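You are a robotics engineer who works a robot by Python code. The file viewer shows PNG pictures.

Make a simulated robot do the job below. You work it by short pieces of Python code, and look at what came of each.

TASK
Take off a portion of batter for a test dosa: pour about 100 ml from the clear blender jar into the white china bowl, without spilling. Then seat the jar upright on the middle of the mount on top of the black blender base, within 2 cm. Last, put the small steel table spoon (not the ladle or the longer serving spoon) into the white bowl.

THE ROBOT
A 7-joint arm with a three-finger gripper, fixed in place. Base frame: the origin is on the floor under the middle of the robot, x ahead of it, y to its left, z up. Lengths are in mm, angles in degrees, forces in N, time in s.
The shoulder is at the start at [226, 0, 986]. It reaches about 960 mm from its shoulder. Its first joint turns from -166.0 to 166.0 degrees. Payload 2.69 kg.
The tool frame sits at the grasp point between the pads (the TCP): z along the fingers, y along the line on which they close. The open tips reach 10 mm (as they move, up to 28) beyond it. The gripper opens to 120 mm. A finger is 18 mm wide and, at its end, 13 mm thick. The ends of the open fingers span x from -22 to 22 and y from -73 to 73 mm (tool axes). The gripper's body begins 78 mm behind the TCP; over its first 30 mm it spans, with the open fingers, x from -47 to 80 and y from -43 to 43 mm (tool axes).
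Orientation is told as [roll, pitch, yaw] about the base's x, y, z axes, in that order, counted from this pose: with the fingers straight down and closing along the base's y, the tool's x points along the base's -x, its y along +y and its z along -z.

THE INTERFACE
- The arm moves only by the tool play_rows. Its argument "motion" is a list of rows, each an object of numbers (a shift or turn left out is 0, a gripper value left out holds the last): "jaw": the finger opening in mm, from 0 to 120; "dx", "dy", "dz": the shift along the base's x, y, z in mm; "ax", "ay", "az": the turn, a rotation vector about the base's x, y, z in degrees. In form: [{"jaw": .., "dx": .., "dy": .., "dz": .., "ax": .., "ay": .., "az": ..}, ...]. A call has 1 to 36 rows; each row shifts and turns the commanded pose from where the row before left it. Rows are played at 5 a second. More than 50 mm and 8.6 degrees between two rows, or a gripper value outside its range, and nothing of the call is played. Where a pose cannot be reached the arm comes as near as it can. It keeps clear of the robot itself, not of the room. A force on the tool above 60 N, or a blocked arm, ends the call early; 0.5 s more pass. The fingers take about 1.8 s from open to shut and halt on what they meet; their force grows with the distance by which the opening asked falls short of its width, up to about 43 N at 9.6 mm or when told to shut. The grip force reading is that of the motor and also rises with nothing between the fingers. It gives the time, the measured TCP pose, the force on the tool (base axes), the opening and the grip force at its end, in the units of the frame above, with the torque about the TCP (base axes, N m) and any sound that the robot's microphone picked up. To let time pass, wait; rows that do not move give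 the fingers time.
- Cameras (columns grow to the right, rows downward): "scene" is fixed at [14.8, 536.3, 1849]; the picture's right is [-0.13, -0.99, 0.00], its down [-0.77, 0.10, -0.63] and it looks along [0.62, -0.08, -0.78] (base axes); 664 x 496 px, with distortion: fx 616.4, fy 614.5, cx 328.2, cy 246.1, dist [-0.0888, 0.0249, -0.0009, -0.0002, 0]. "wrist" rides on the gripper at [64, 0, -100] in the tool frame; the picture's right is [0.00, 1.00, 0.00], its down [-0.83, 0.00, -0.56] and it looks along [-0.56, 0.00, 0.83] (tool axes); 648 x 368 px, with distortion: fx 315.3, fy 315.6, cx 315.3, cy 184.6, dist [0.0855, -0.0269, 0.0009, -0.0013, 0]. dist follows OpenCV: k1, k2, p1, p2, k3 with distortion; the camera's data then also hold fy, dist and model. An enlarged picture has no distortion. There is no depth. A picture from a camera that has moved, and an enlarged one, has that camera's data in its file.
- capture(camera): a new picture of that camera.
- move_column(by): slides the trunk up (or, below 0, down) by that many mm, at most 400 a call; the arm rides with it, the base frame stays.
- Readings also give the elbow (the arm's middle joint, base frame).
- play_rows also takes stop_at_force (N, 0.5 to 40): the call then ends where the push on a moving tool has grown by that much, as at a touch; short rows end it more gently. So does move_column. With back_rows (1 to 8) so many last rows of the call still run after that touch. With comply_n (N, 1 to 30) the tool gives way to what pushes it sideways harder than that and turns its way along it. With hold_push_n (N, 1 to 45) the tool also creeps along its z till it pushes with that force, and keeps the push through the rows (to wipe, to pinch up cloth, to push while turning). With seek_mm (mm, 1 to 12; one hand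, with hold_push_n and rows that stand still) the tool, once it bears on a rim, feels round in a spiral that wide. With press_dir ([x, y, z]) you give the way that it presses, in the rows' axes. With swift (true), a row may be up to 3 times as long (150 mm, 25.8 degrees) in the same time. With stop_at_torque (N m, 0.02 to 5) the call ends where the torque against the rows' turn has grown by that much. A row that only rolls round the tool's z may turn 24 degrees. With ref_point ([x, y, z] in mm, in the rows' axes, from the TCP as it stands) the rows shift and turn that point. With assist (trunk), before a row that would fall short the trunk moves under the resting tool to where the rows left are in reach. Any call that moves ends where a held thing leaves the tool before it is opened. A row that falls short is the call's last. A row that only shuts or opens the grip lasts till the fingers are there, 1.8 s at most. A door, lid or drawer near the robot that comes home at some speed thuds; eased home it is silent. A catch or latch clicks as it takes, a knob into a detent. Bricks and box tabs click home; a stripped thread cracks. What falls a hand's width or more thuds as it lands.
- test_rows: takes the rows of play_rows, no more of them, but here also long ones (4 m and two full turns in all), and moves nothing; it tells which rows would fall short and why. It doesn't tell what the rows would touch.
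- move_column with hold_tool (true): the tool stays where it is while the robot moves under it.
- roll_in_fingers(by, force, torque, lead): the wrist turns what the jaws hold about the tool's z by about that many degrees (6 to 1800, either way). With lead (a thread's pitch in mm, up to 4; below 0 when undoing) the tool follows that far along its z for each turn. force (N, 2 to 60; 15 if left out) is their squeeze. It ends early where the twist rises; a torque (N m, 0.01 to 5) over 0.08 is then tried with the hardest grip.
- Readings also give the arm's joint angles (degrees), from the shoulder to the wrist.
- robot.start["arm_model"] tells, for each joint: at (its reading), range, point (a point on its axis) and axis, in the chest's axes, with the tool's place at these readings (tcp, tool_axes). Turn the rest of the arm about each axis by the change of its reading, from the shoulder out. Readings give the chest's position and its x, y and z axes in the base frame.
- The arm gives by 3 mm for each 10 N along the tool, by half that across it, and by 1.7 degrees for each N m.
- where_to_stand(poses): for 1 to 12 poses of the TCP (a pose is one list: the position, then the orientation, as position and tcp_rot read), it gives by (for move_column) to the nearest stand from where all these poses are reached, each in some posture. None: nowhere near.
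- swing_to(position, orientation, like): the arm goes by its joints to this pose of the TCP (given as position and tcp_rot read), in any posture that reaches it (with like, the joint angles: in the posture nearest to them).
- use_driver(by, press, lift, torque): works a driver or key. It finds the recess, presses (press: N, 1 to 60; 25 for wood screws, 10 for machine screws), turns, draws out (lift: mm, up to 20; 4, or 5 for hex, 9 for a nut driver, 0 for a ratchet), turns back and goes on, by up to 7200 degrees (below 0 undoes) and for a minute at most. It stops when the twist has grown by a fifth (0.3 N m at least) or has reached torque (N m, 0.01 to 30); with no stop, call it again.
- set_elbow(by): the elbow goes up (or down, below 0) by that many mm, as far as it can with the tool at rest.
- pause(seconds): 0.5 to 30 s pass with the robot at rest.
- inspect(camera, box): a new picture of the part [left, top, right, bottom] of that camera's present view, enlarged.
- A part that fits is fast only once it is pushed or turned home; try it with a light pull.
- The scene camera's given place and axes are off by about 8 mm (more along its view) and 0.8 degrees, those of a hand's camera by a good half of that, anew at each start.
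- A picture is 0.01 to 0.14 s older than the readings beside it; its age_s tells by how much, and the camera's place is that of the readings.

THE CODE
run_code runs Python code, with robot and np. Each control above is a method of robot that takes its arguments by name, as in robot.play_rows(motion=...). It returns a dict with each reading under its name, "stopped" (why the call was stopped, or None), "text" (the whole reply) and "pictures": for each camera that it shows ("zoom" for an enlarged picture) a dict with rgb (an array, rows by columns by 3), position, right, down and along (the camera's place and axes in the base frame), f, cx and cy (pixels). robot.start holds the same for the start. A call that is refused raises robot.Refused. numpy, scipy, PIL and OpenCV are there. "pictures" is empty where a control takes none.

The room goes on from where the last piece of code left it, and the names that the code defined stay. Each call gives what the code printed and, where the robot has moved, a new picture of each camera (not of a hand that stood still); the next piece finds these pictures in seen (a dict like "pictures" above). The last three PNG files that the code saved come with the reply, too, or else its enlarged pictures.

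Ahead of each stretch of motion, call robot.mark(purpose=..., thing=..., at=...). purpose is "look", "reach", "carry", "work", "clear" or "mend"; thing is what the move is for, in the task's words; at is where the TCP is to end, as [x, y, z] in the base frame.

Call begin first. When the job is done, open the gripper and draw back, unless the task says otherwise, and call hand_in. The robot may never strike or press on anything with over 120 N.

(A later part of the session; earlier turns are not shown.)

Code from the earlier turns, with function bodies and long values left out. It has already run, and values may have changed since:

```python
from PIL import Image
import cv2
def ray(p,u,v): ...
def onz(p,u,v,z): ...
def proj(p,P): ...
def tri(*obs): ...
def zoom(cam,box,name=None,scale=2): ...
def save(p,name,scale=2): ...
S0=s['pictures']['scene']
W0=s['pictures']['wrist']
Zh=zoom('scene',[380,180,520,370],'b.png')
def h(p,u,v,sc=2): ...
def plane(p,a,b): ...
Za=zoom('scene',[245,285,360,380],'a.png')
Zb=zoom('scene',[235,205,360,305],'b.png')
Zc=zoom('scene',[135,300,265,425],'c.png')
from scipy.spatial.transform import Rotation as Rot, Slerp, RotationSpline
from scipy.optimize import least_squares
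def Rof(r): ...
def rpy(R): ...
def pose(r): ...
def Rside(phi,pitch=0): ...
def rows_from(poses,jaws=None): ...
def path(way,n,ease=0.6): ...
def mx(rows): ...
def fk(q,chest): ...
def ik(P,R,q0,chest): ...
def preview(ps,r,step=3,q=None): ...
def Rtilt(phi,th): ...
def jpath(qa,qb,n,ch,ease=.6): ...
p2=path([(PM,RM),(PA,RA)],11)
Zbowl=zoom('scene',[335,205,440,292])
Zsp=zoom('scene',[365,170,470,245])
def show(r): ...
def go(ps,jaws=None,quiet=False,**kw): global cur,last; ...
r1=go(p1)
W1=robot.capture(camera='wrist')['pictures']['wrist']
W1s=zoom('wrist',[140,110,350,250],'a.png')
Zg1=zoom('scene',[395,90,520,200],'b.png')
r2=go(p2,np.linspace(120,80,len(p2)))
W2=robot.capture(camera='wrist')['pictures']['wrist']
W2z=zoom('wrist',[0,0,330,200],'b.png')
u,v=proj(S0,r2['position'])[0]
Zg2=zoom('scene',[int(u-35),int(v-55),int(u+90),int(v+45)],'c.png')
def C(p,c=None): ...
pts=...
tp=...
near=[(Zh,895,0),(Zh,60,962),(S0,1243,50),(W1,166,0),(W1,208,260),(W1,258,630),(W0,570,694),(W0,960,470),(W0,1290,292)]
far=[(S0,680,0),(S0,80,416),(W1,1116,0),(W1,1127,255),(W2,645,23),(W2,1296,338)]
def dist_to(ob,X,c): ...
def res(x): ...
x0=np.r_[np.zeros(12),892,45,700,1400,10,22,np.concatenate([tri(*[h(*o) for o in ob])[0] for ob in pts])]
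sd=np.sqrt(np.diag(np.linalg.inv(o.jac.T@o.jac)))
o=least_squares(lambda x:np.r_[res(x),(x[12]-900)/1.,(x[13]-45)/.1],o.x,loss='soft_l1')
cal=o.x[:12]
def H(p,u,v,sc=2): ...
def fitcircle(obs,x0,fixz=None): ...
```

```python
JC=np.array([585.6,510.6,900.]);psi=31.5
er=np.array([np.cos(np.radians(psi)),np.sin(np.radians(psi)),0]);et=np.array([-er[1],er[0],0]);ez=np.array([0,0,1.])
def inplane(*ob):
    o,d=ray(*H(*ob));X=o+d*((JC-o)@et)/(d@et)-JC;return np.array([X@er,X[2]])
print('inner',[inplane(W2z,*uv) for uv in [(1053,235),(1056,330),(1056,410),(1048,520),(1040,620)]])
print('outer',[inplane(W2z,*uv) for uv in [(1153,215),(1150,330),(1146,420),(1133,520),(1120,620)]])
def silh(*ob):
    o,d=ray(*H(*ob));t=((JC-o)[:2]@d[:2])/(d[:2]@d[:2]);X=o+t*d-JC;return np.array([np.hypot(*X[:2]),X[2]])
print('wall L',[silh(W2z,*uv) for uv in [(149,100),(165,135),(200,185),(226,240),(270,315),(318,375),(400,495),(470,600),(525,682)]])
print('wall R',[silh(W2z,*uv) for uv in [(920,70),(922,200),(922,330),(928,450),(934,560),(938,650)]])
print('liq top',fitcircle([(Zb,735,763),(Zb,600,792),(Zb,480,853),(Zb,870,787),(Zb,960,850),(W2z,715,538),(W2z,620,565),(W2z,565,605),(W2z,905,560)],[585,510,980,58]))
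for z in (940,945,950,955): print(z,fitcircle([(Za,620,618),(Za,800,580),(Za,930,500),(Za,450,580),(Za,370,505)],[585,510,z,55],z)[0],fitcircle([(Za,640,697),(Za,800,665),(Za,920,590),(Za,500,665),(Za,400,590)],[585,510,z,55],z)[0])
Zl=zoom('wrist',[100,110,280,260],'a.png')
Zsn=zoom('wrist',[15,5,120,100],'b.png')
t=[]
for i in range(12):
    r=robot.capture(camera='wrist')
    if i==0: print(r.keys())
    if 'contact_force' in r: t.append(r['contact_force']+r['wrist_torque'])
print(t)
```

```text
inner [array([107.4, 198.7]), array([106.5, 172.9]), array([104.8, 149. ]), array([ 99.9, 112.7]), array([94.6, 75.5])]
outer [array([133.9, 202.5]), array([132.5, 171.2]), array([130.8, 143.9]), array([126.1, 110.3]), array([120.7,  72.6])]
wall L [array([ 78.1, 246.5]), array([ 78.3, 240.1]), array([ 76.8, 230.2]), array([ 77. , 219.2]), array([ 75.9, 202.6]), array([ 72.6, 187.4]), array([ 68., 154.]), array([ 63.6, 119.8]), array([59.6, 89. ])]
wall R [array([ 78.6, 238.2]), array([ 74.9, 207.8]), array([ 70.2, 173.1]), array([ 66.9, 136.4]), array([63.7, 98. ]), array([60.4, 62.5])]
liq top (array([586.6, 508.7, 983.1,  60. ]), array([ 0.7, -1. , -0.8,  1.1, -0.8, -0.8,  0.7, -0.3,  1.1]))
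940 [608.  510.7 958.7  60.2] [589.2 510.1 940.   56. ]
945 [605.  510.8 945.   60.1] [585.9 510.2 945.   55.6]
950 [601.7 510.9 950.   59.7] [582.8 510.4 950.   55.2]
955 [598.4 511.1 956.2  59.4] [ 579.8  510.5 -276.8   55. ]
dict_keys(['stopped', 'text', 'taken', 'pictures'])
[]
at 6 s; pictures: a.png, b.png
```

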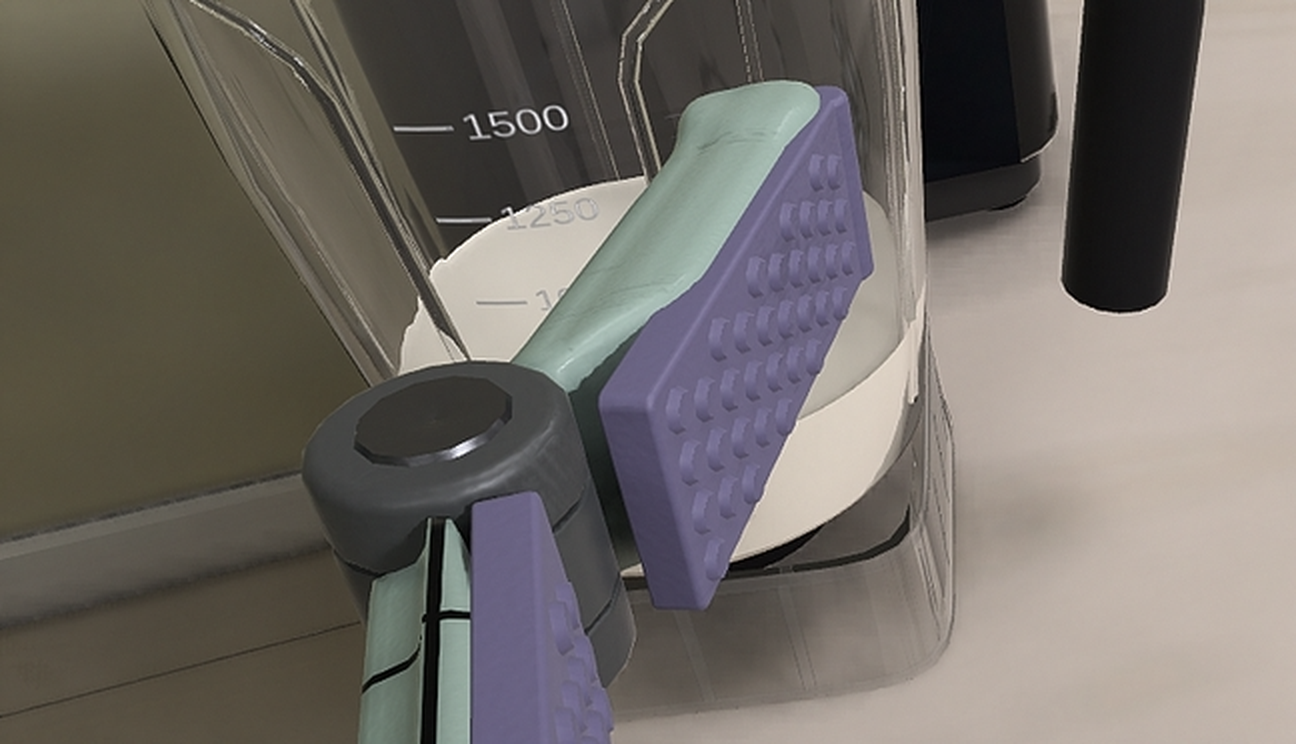

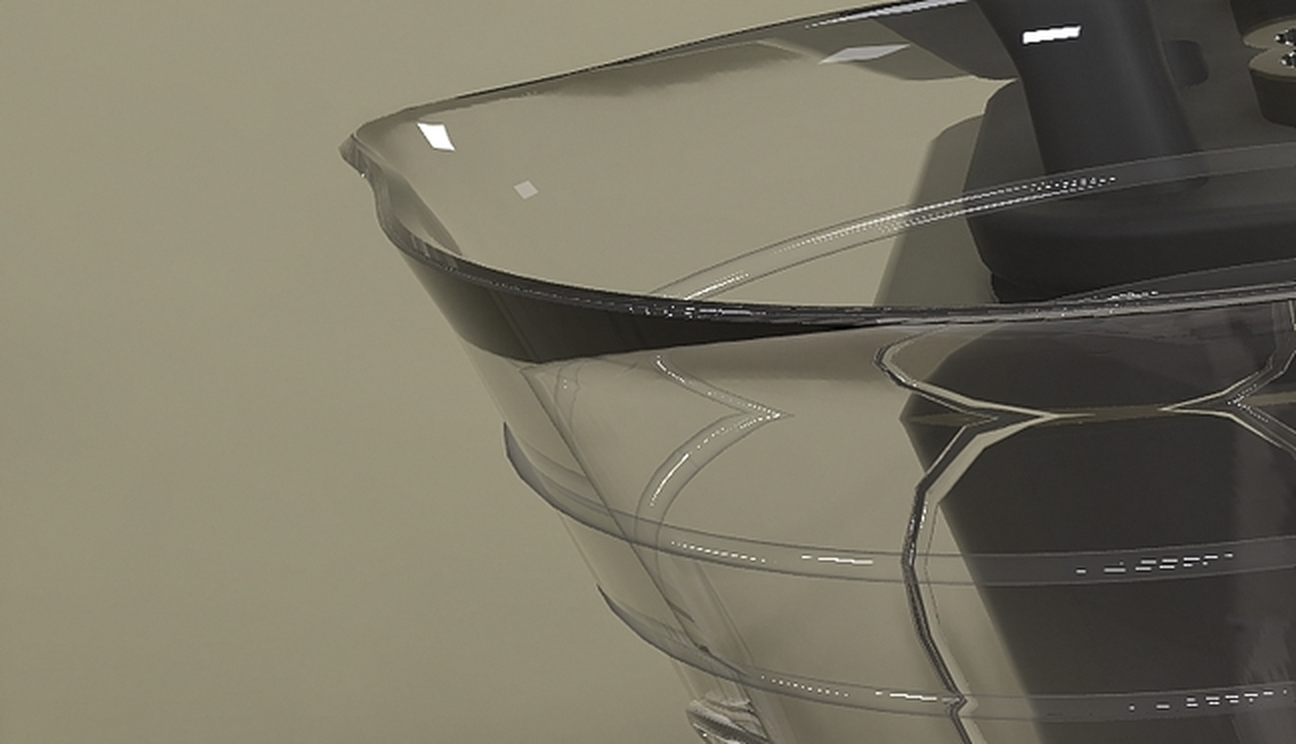

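```python
PG=JC+119.4*er+172*ez;RG=Rtilt(psi+90,-3)
p3=path([cur,(PG-100*et+6*ez,Rtilt(psi+89,-3)),(PG-45*et,RG),(PG,RG)],14,0.8)
jw=np.interp(np.arange(15),[0,7,14],[80,47,47])
for P,R in p3: print(np.array([(P-PG)@er,(P-PG)@et,P[2]]),Rot.from_matrix(R@RG.T).as_rotvec(degrees=True))
t=robot.test_rows(motion=rows_from(p3,jw))['text'];print(t,mx(rows_from(p3)))
if 'every row' in t:
    robot.mark(purpose='reach',thing='clear blender jar',at=PG.tolist())
    r3=go(p3,jw)
    W3=robot.capture(camera='wrist')['pictures']['wrist'];save(W3,'a.png')
    Zg3=zoom('scene',[225,190,385,310],'b.png')
```

```text
[  -7.4 -227.6 1135. ] [-3.1 -4.9 -9.4]
[  -7.1 -224.3 1132.6] [-3.  -4.8 -9.1]
[  -6.5 -218.7 1128.7] [-2.9 -4.5 -8.7]
[  -5.6 -208.9 1122.2] [-2.6 -4.1 -8. ]
[  -4.4 -193.8 1112.9] [-2.1 -3.4 -6.8]
[  -3.  -173.  1101.9] [-1.5 -2.4 -5.3]
[  -1.7 -147.4 1090.8] [-0.8 -1.3 -3.5]
[  -0.6 -118.9 1081.9] [-0.2 -0.3 -1.8]
[   0.2  -89.7 1076.3] [ 0.1  0.1 -0.7]
[   0.1  -62.  1072.8] [ 0.   0.1 -0.1]
[   0.   -38.8 1072. ] [-0. -0.  0.]
[  -0.   -21.7 1072. ] [-0. -0.  0.]
[  -0.   -10.4 1072. ] [-0. -0.  0.]
[  -0.    -3.9 1072. ] [-0. -0.  0.]
[   0.    0. 1072.] [0. 0. 0.]
every row is in reach (np.float64(29.94900687694745), np.float64(2.2250081518358726))
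{'stopped': None, 'time': 8.9, 'position': [687.0, 574.8, 1071.6], 'tcp_rot': [-89.8, 87.1, -148.4], 'contact_force': [0.4, -0.3, 0.5], 'wrist_torque': [0.03, 0.03, 0.01], 'width': 47.3, 'gripper_force': 0.0, 'joint angles': [-49.7, 109.6, 125.0, 41.7, -40.7, -104.9, 86.5], 'elbow': [472.5, 244.9, 1087.3], 'chest position': [126.6, 0.2, 986.8]}
["joints allow a turn about the tool's z of: [90.0, -270.0]"]
at 9 s; pictures: scene, wrist, a.png, b.png
```

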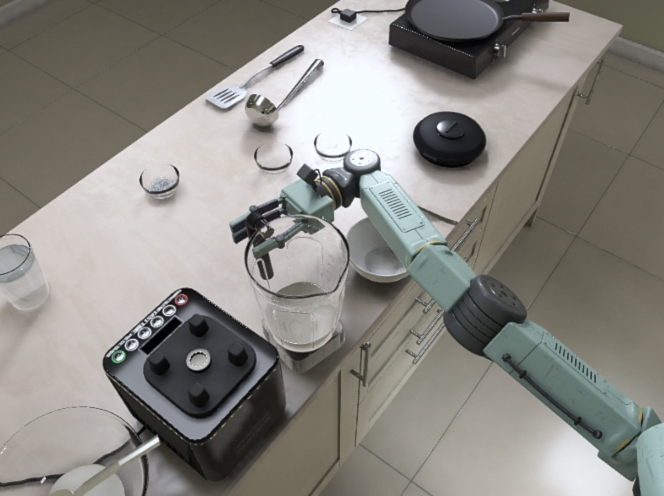

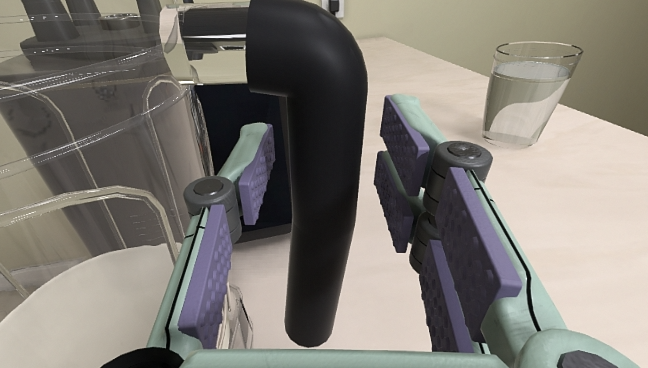

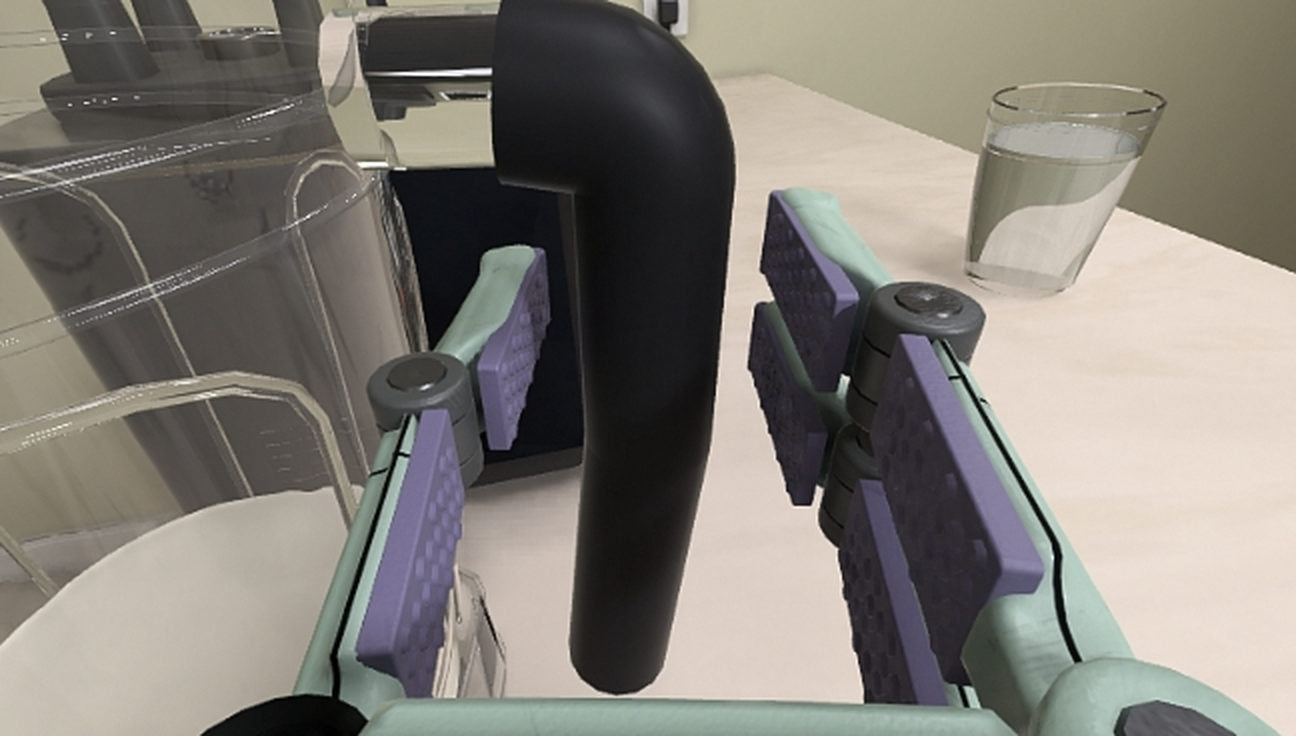

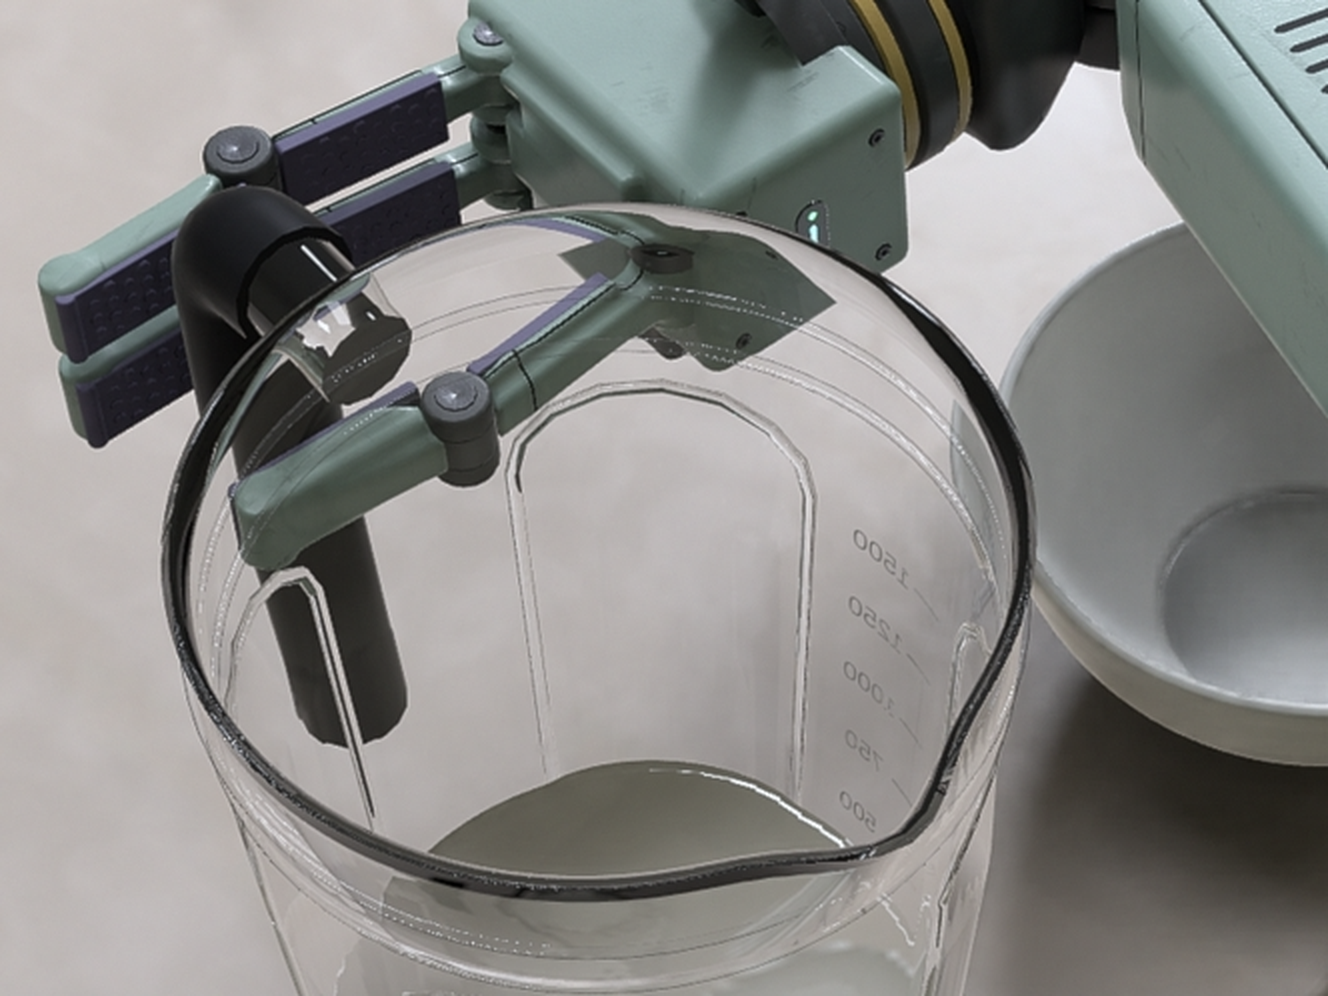

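```python
W3m=zoom('wrist',[5,0,185,95])
robot.mark(purpose='reach',thing='clear blender jar',at=PG.tolist())
r4=robot.play_rows(motion=[{'jaw':0},{'jaw':0},{'jaw':0},{'jaw':0}]);show(r4)
W4=robot.capture(camera='wrist')['pictures']['wrist']
Zg4=zoom('scene',[210,190,400,385],'a.png')
save(W4,'b.png');save(W3m,'c.png')
```

```text
{'stopped': None, 'time': 10.7, 'position': [686.0, 574.0, 1070.5], 'tcp_rot': [-90.3, 87.3, -149.0], 'contact_force': [-2.0, -1.0, 1.0], 'wrist_torque': [-0.22, -0.2, -0.16], 'width': 25.5, 'gripper_force': 43.4, 'joint angles': [-49.8, 109.7, 124.9, 42.0, -40.7, -105.1, 86.2], 'elbow': [473.2, 244.4, 1085.7], 'chest position': [126.5, 0.2, 986.8]}
['mean force: [-1.08, -0.65, 0.27]', "joints allow a turn about the tool's z of: [90.0, -270.0]"]
at 11 s; pictures: scene, wrist, a.png, b.png, c.png
```

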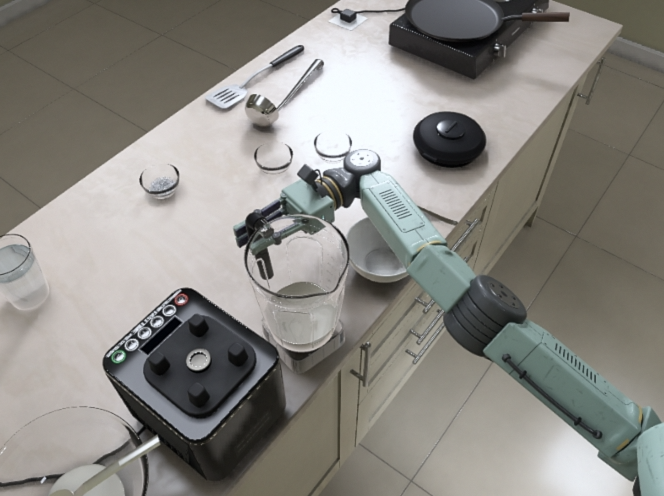

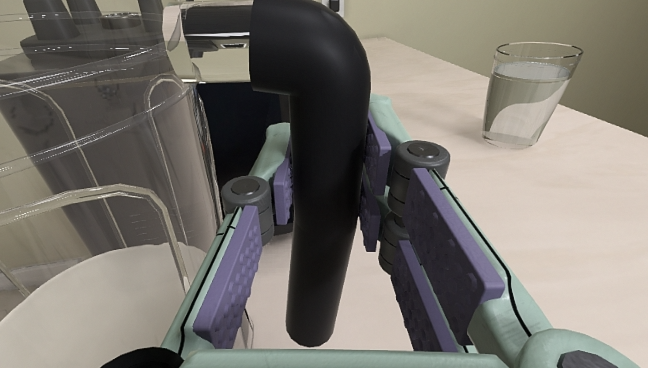

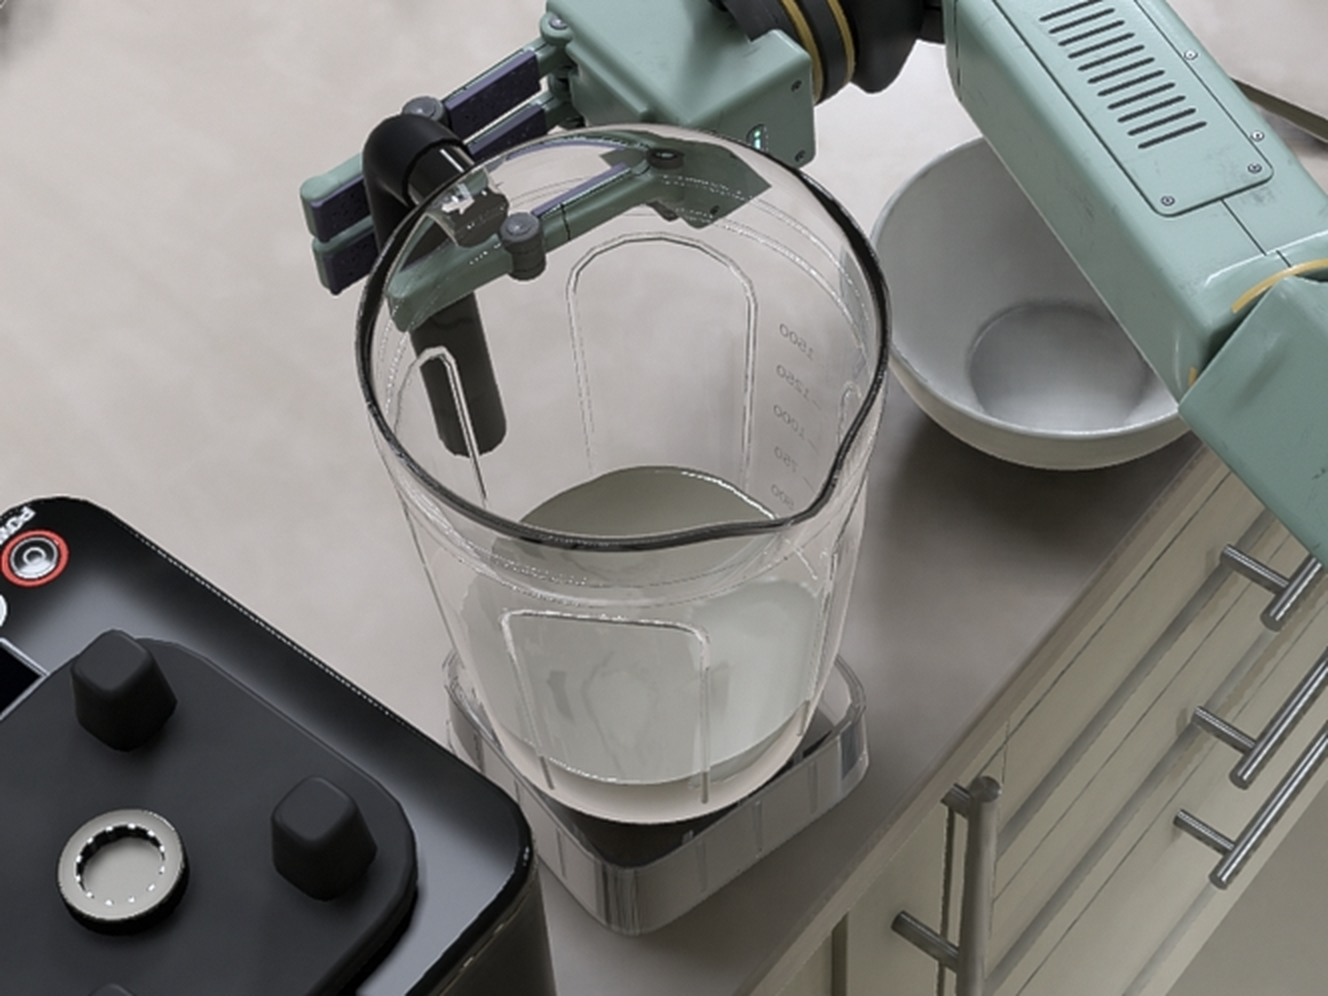

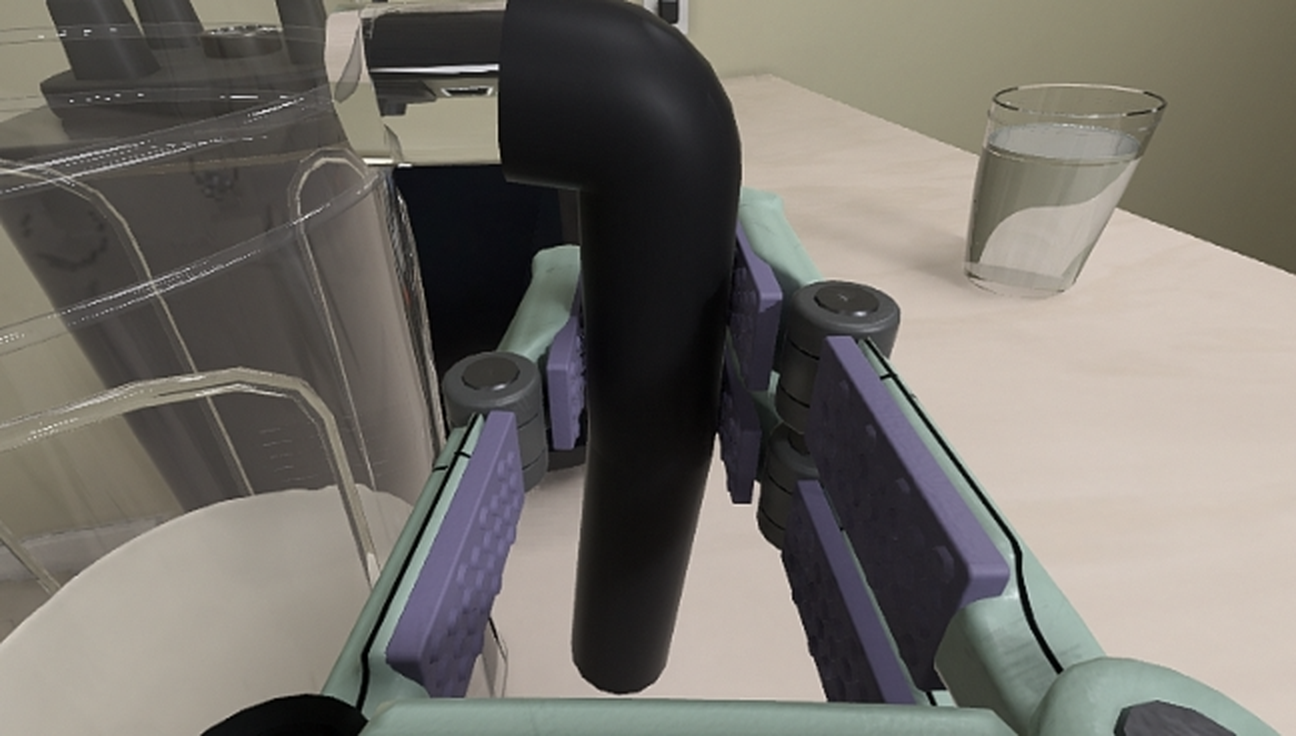

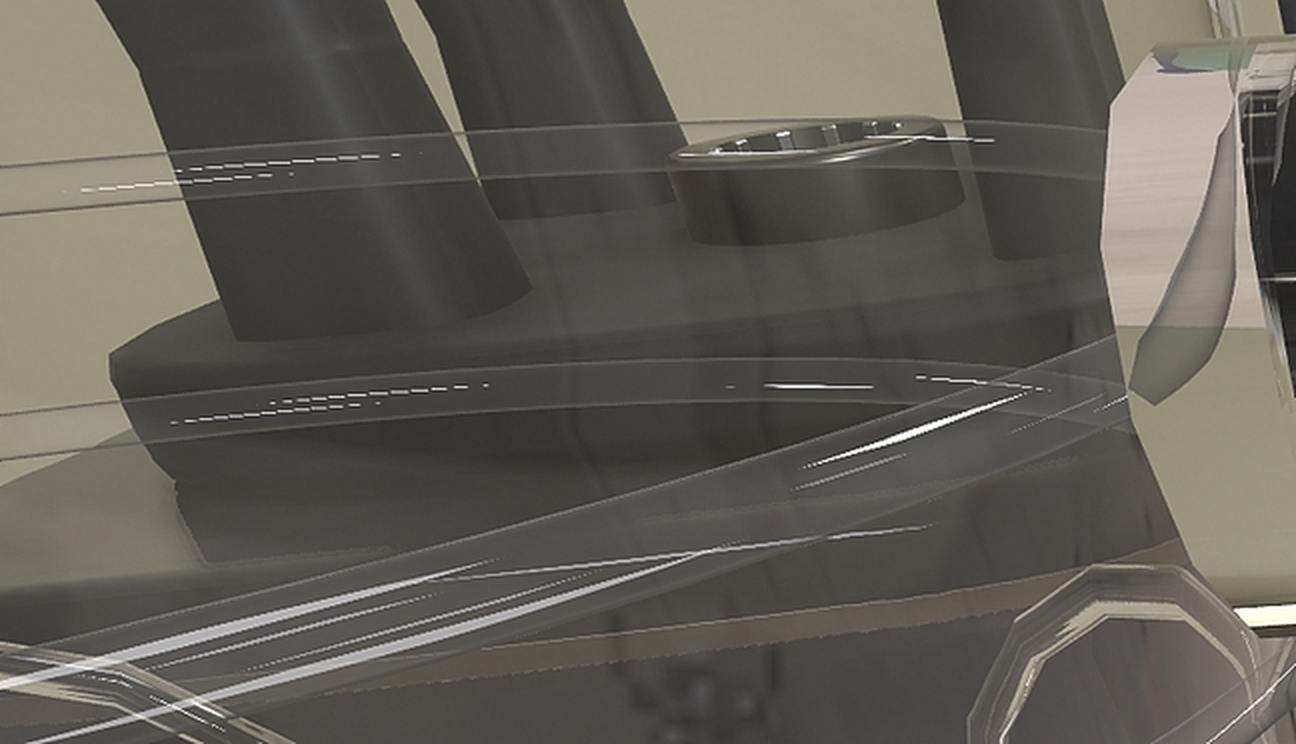

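```python
P4,R4=pose(r4)
RJ0=np.c_[er,et,ez]
TJ=(R4.T@(JC-P4),R4.T@RJ0)   # jar in tool
robot.mark(purpose='carry',thing='clear blender jar',at=[880,345,1160])
p5=path([cur,(cur[0]+[6,-4,45],cur[1])],7,0.8)
r5=go(p5)
r5=robot.pause(seconds=3);show(r5)
W5=robot.capture(camera='wrist')['pictures']['wrist']
Zg5=zoom('scene',[210,170,400,365],'a.png')
save(W5,'b.png')
print(Rot.from_matrix(pose(r5)[1]@R4.T).as_rotvec(degrees=True)@RJ0)
```

```text
{'stopped': None, 'time': 12.6, 'position': [694.5, 571.3, 1115.0], 'tcp_rot': [-86.6, 87.4, -145.2], 'contact_force': [-0.3, 0.0, -11.8], 'wrist_torque': [0.59, -1.07, -0.03], 'width': 26.0, 'gripper_force': 42.2, 'joint angles': [-46.6, 110.9, 124.1, 34.9, -39.6, -103.0, 92.2], 'elbow': [482.3, 227.9, 1093.1], 'chest position': [127.9, 1.0, 984.8]}
["joints allow a turn about the tool's z of: [80.0, -280.0]"]
{'stopped': None, 'time': 15.6, 'position': [695.1, 570.5, 1114.3], 'tcp_rot': [-87.5, 87.2, -146.0], 'contact_force': [-0.1, -0.6, -12.0], 'wrist_torque': [0.69, -1.06, 0.02], 'width': 26.0, 'gripper_force': 43.3, 'joint angles': [-46.6, 110.9, 124.2, 35.0, -39.6, -103.1, 92.2], 'elbow': [482.9, 230.1, 1098.0], 'chest position': [127.9, 1.0, 984.9]}
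['mean force: [0.03, 0.05, -12.38]']
[-0.1  0.1  0.2]
at 16 s; pictures: scene, wrist, a.png, b.png
```

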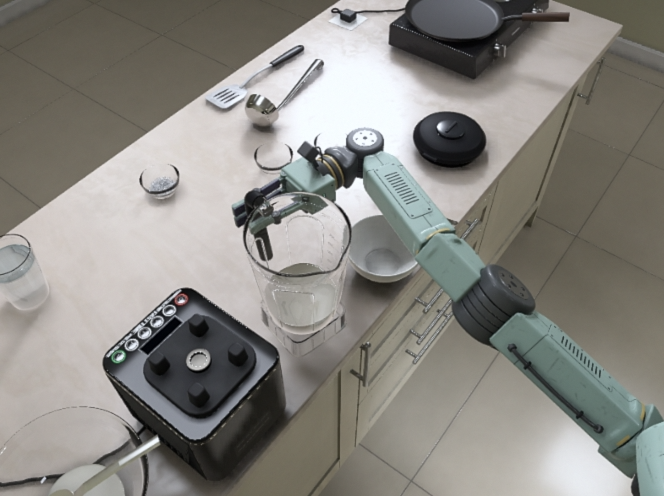

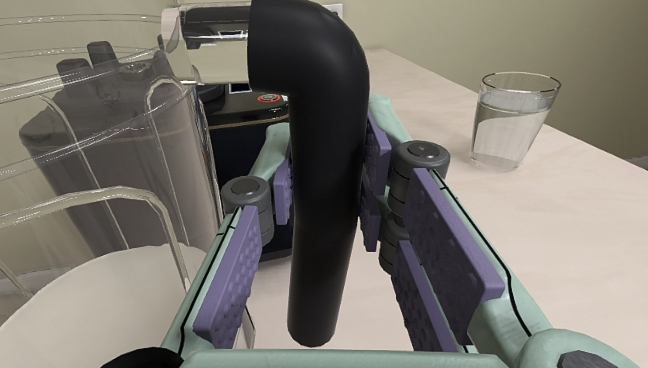

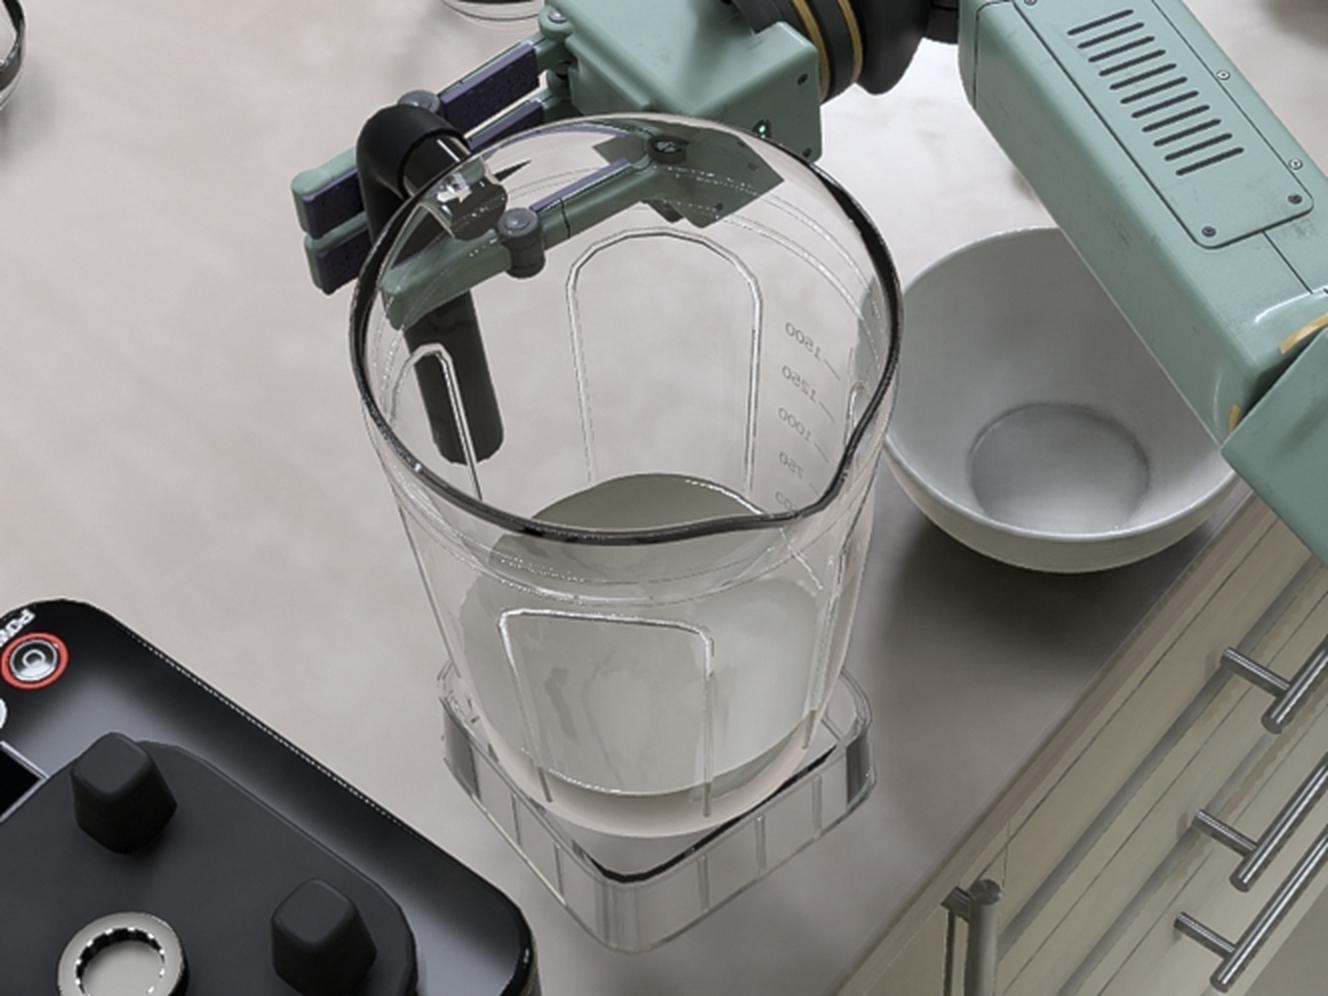

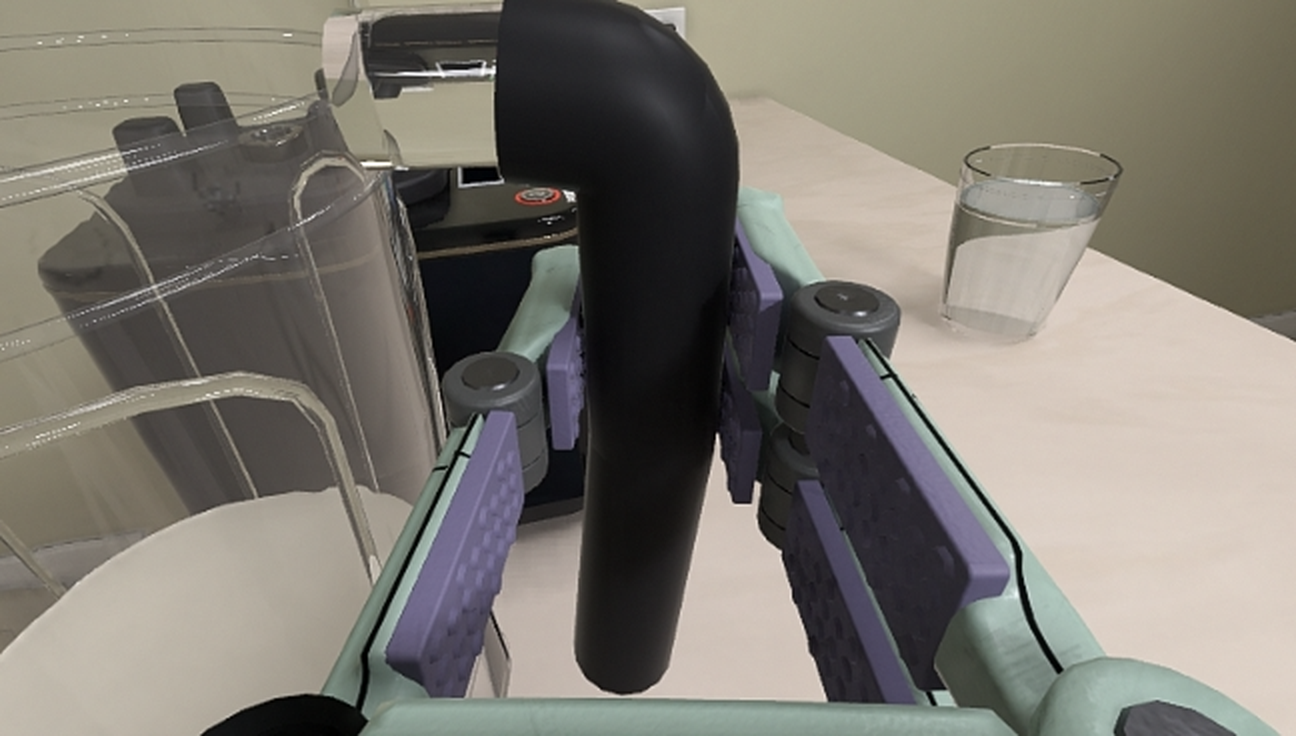

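```python
P3,R3=pose(r3);TJ=(R3.T@(JC-P3),R3.T@RJ0);print(TJ[0])
def jar_pose(P,R): return P+R@TJ[0],R@TJ[1]
def tool_of(PJ,RJ): R=RJ@TJ[1].T;return PJ-R@TJ[0],R
tt=np.linspace(0,2*np.pi,90)
rr=78.5+10*np.exp(-((tt-np.pi)/.25)**2)
RIM=np.c_[rr*np.cos(tt),rr*np.sin(tt),0*tt+239.6]
def sq(hw,rc,z):
    o=[]
    for k in range(4):
        a=np.radians(45+90*k);c=np.sign([np.cos(a),np.sin(a)])*(hw-rc)
        for b in np.radians(np.linspace(90*k,90*k+90,6)): o.append([c[0]+rc*np.cos(b),c[1]+rc*np.sin(b),z])
    return np.array(o+o[:1])
SK=sq(57.3,17,0);HD=np.array([[75,0,217],[110,0,217],[120.6,0,200],[117.8,0,146],[107.6,0,74.]])
def overlay(p,curves,name,sc=2):
    im=np.array(Image.fromarray(p['rgb']).resize((p['rgb'].shape[1]*sc,p['rgb'].shape[0]*sc),Image.LANCZOS))
    for c in curves:
        uv=(proj(C(p),c)+.5)*sc-.5
        cv2.polylines(im,[np.round(uv*16).astype(np.int32)],False,(255,0,0),1,cv2.LINE_AA,4)
    Image.fromarray(im).save(name)
def jcurves(r):
    PJ,RJ=jar_pose(*pose(r));return [c@RJ.T+PJ for c in (RIM,SK,HD)]
overlay(Zg5,jcurves(r5),'a.png')
W5m=zoom('wrist',[30,20,230,130],'b.png')
g=np.mgrid[-78:78:1.5,-78:78:1.5,45.5:240:1.].reshape(3,-1).T
g=g[np.hypot(g[:,0],g[:,1])<55.4+(g[:,2]-45)*0.103]
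print('V0',(g[:,2]<83).sum()*2.25/1000,[ (hh,(g[:,2]<hh).sum()*2.25/1000) for hh in (90,110,130,150,170)])
for th in range(62,80,1):
    a=np.radians(th);up=np.array([np.sin(a),0,np.cos(a)]);print(th,[round((g@up<np.array(l)@up).sum()*2.25/1000) for l in ([-75.5,0,240],[-85,0,240])],end='; ')
save(Zbowl,'c.png')
```

```text
[-177.5 -111.2   -1.9]
V0 392.8545 [(90, np.float64(471.11625)), (110, np.float64(705.50325)), (130, np.float64(955.94625)), (150, np.float64(1222.86825)), (170, np.float64(1507.04325))]
62 [730, 550]; 63 [682, 505]; 64 [636, 461]; 65 [590, 418]; 66 [545, 377]; 67 [501, 337]; 68 [458, 298]; 69 [417, 262]; 70 [377, 227]; 71 [338, 194]; 72 [300, 163]; 73 [264, 134]; 74 [230, 107]; 75 [197, 83]; 76 [167, 61]; 77 [136, 41]; 78 [109, 25]; 79 [83, 12];
at 16 s; pictures: a.png, b.png, c.png
```

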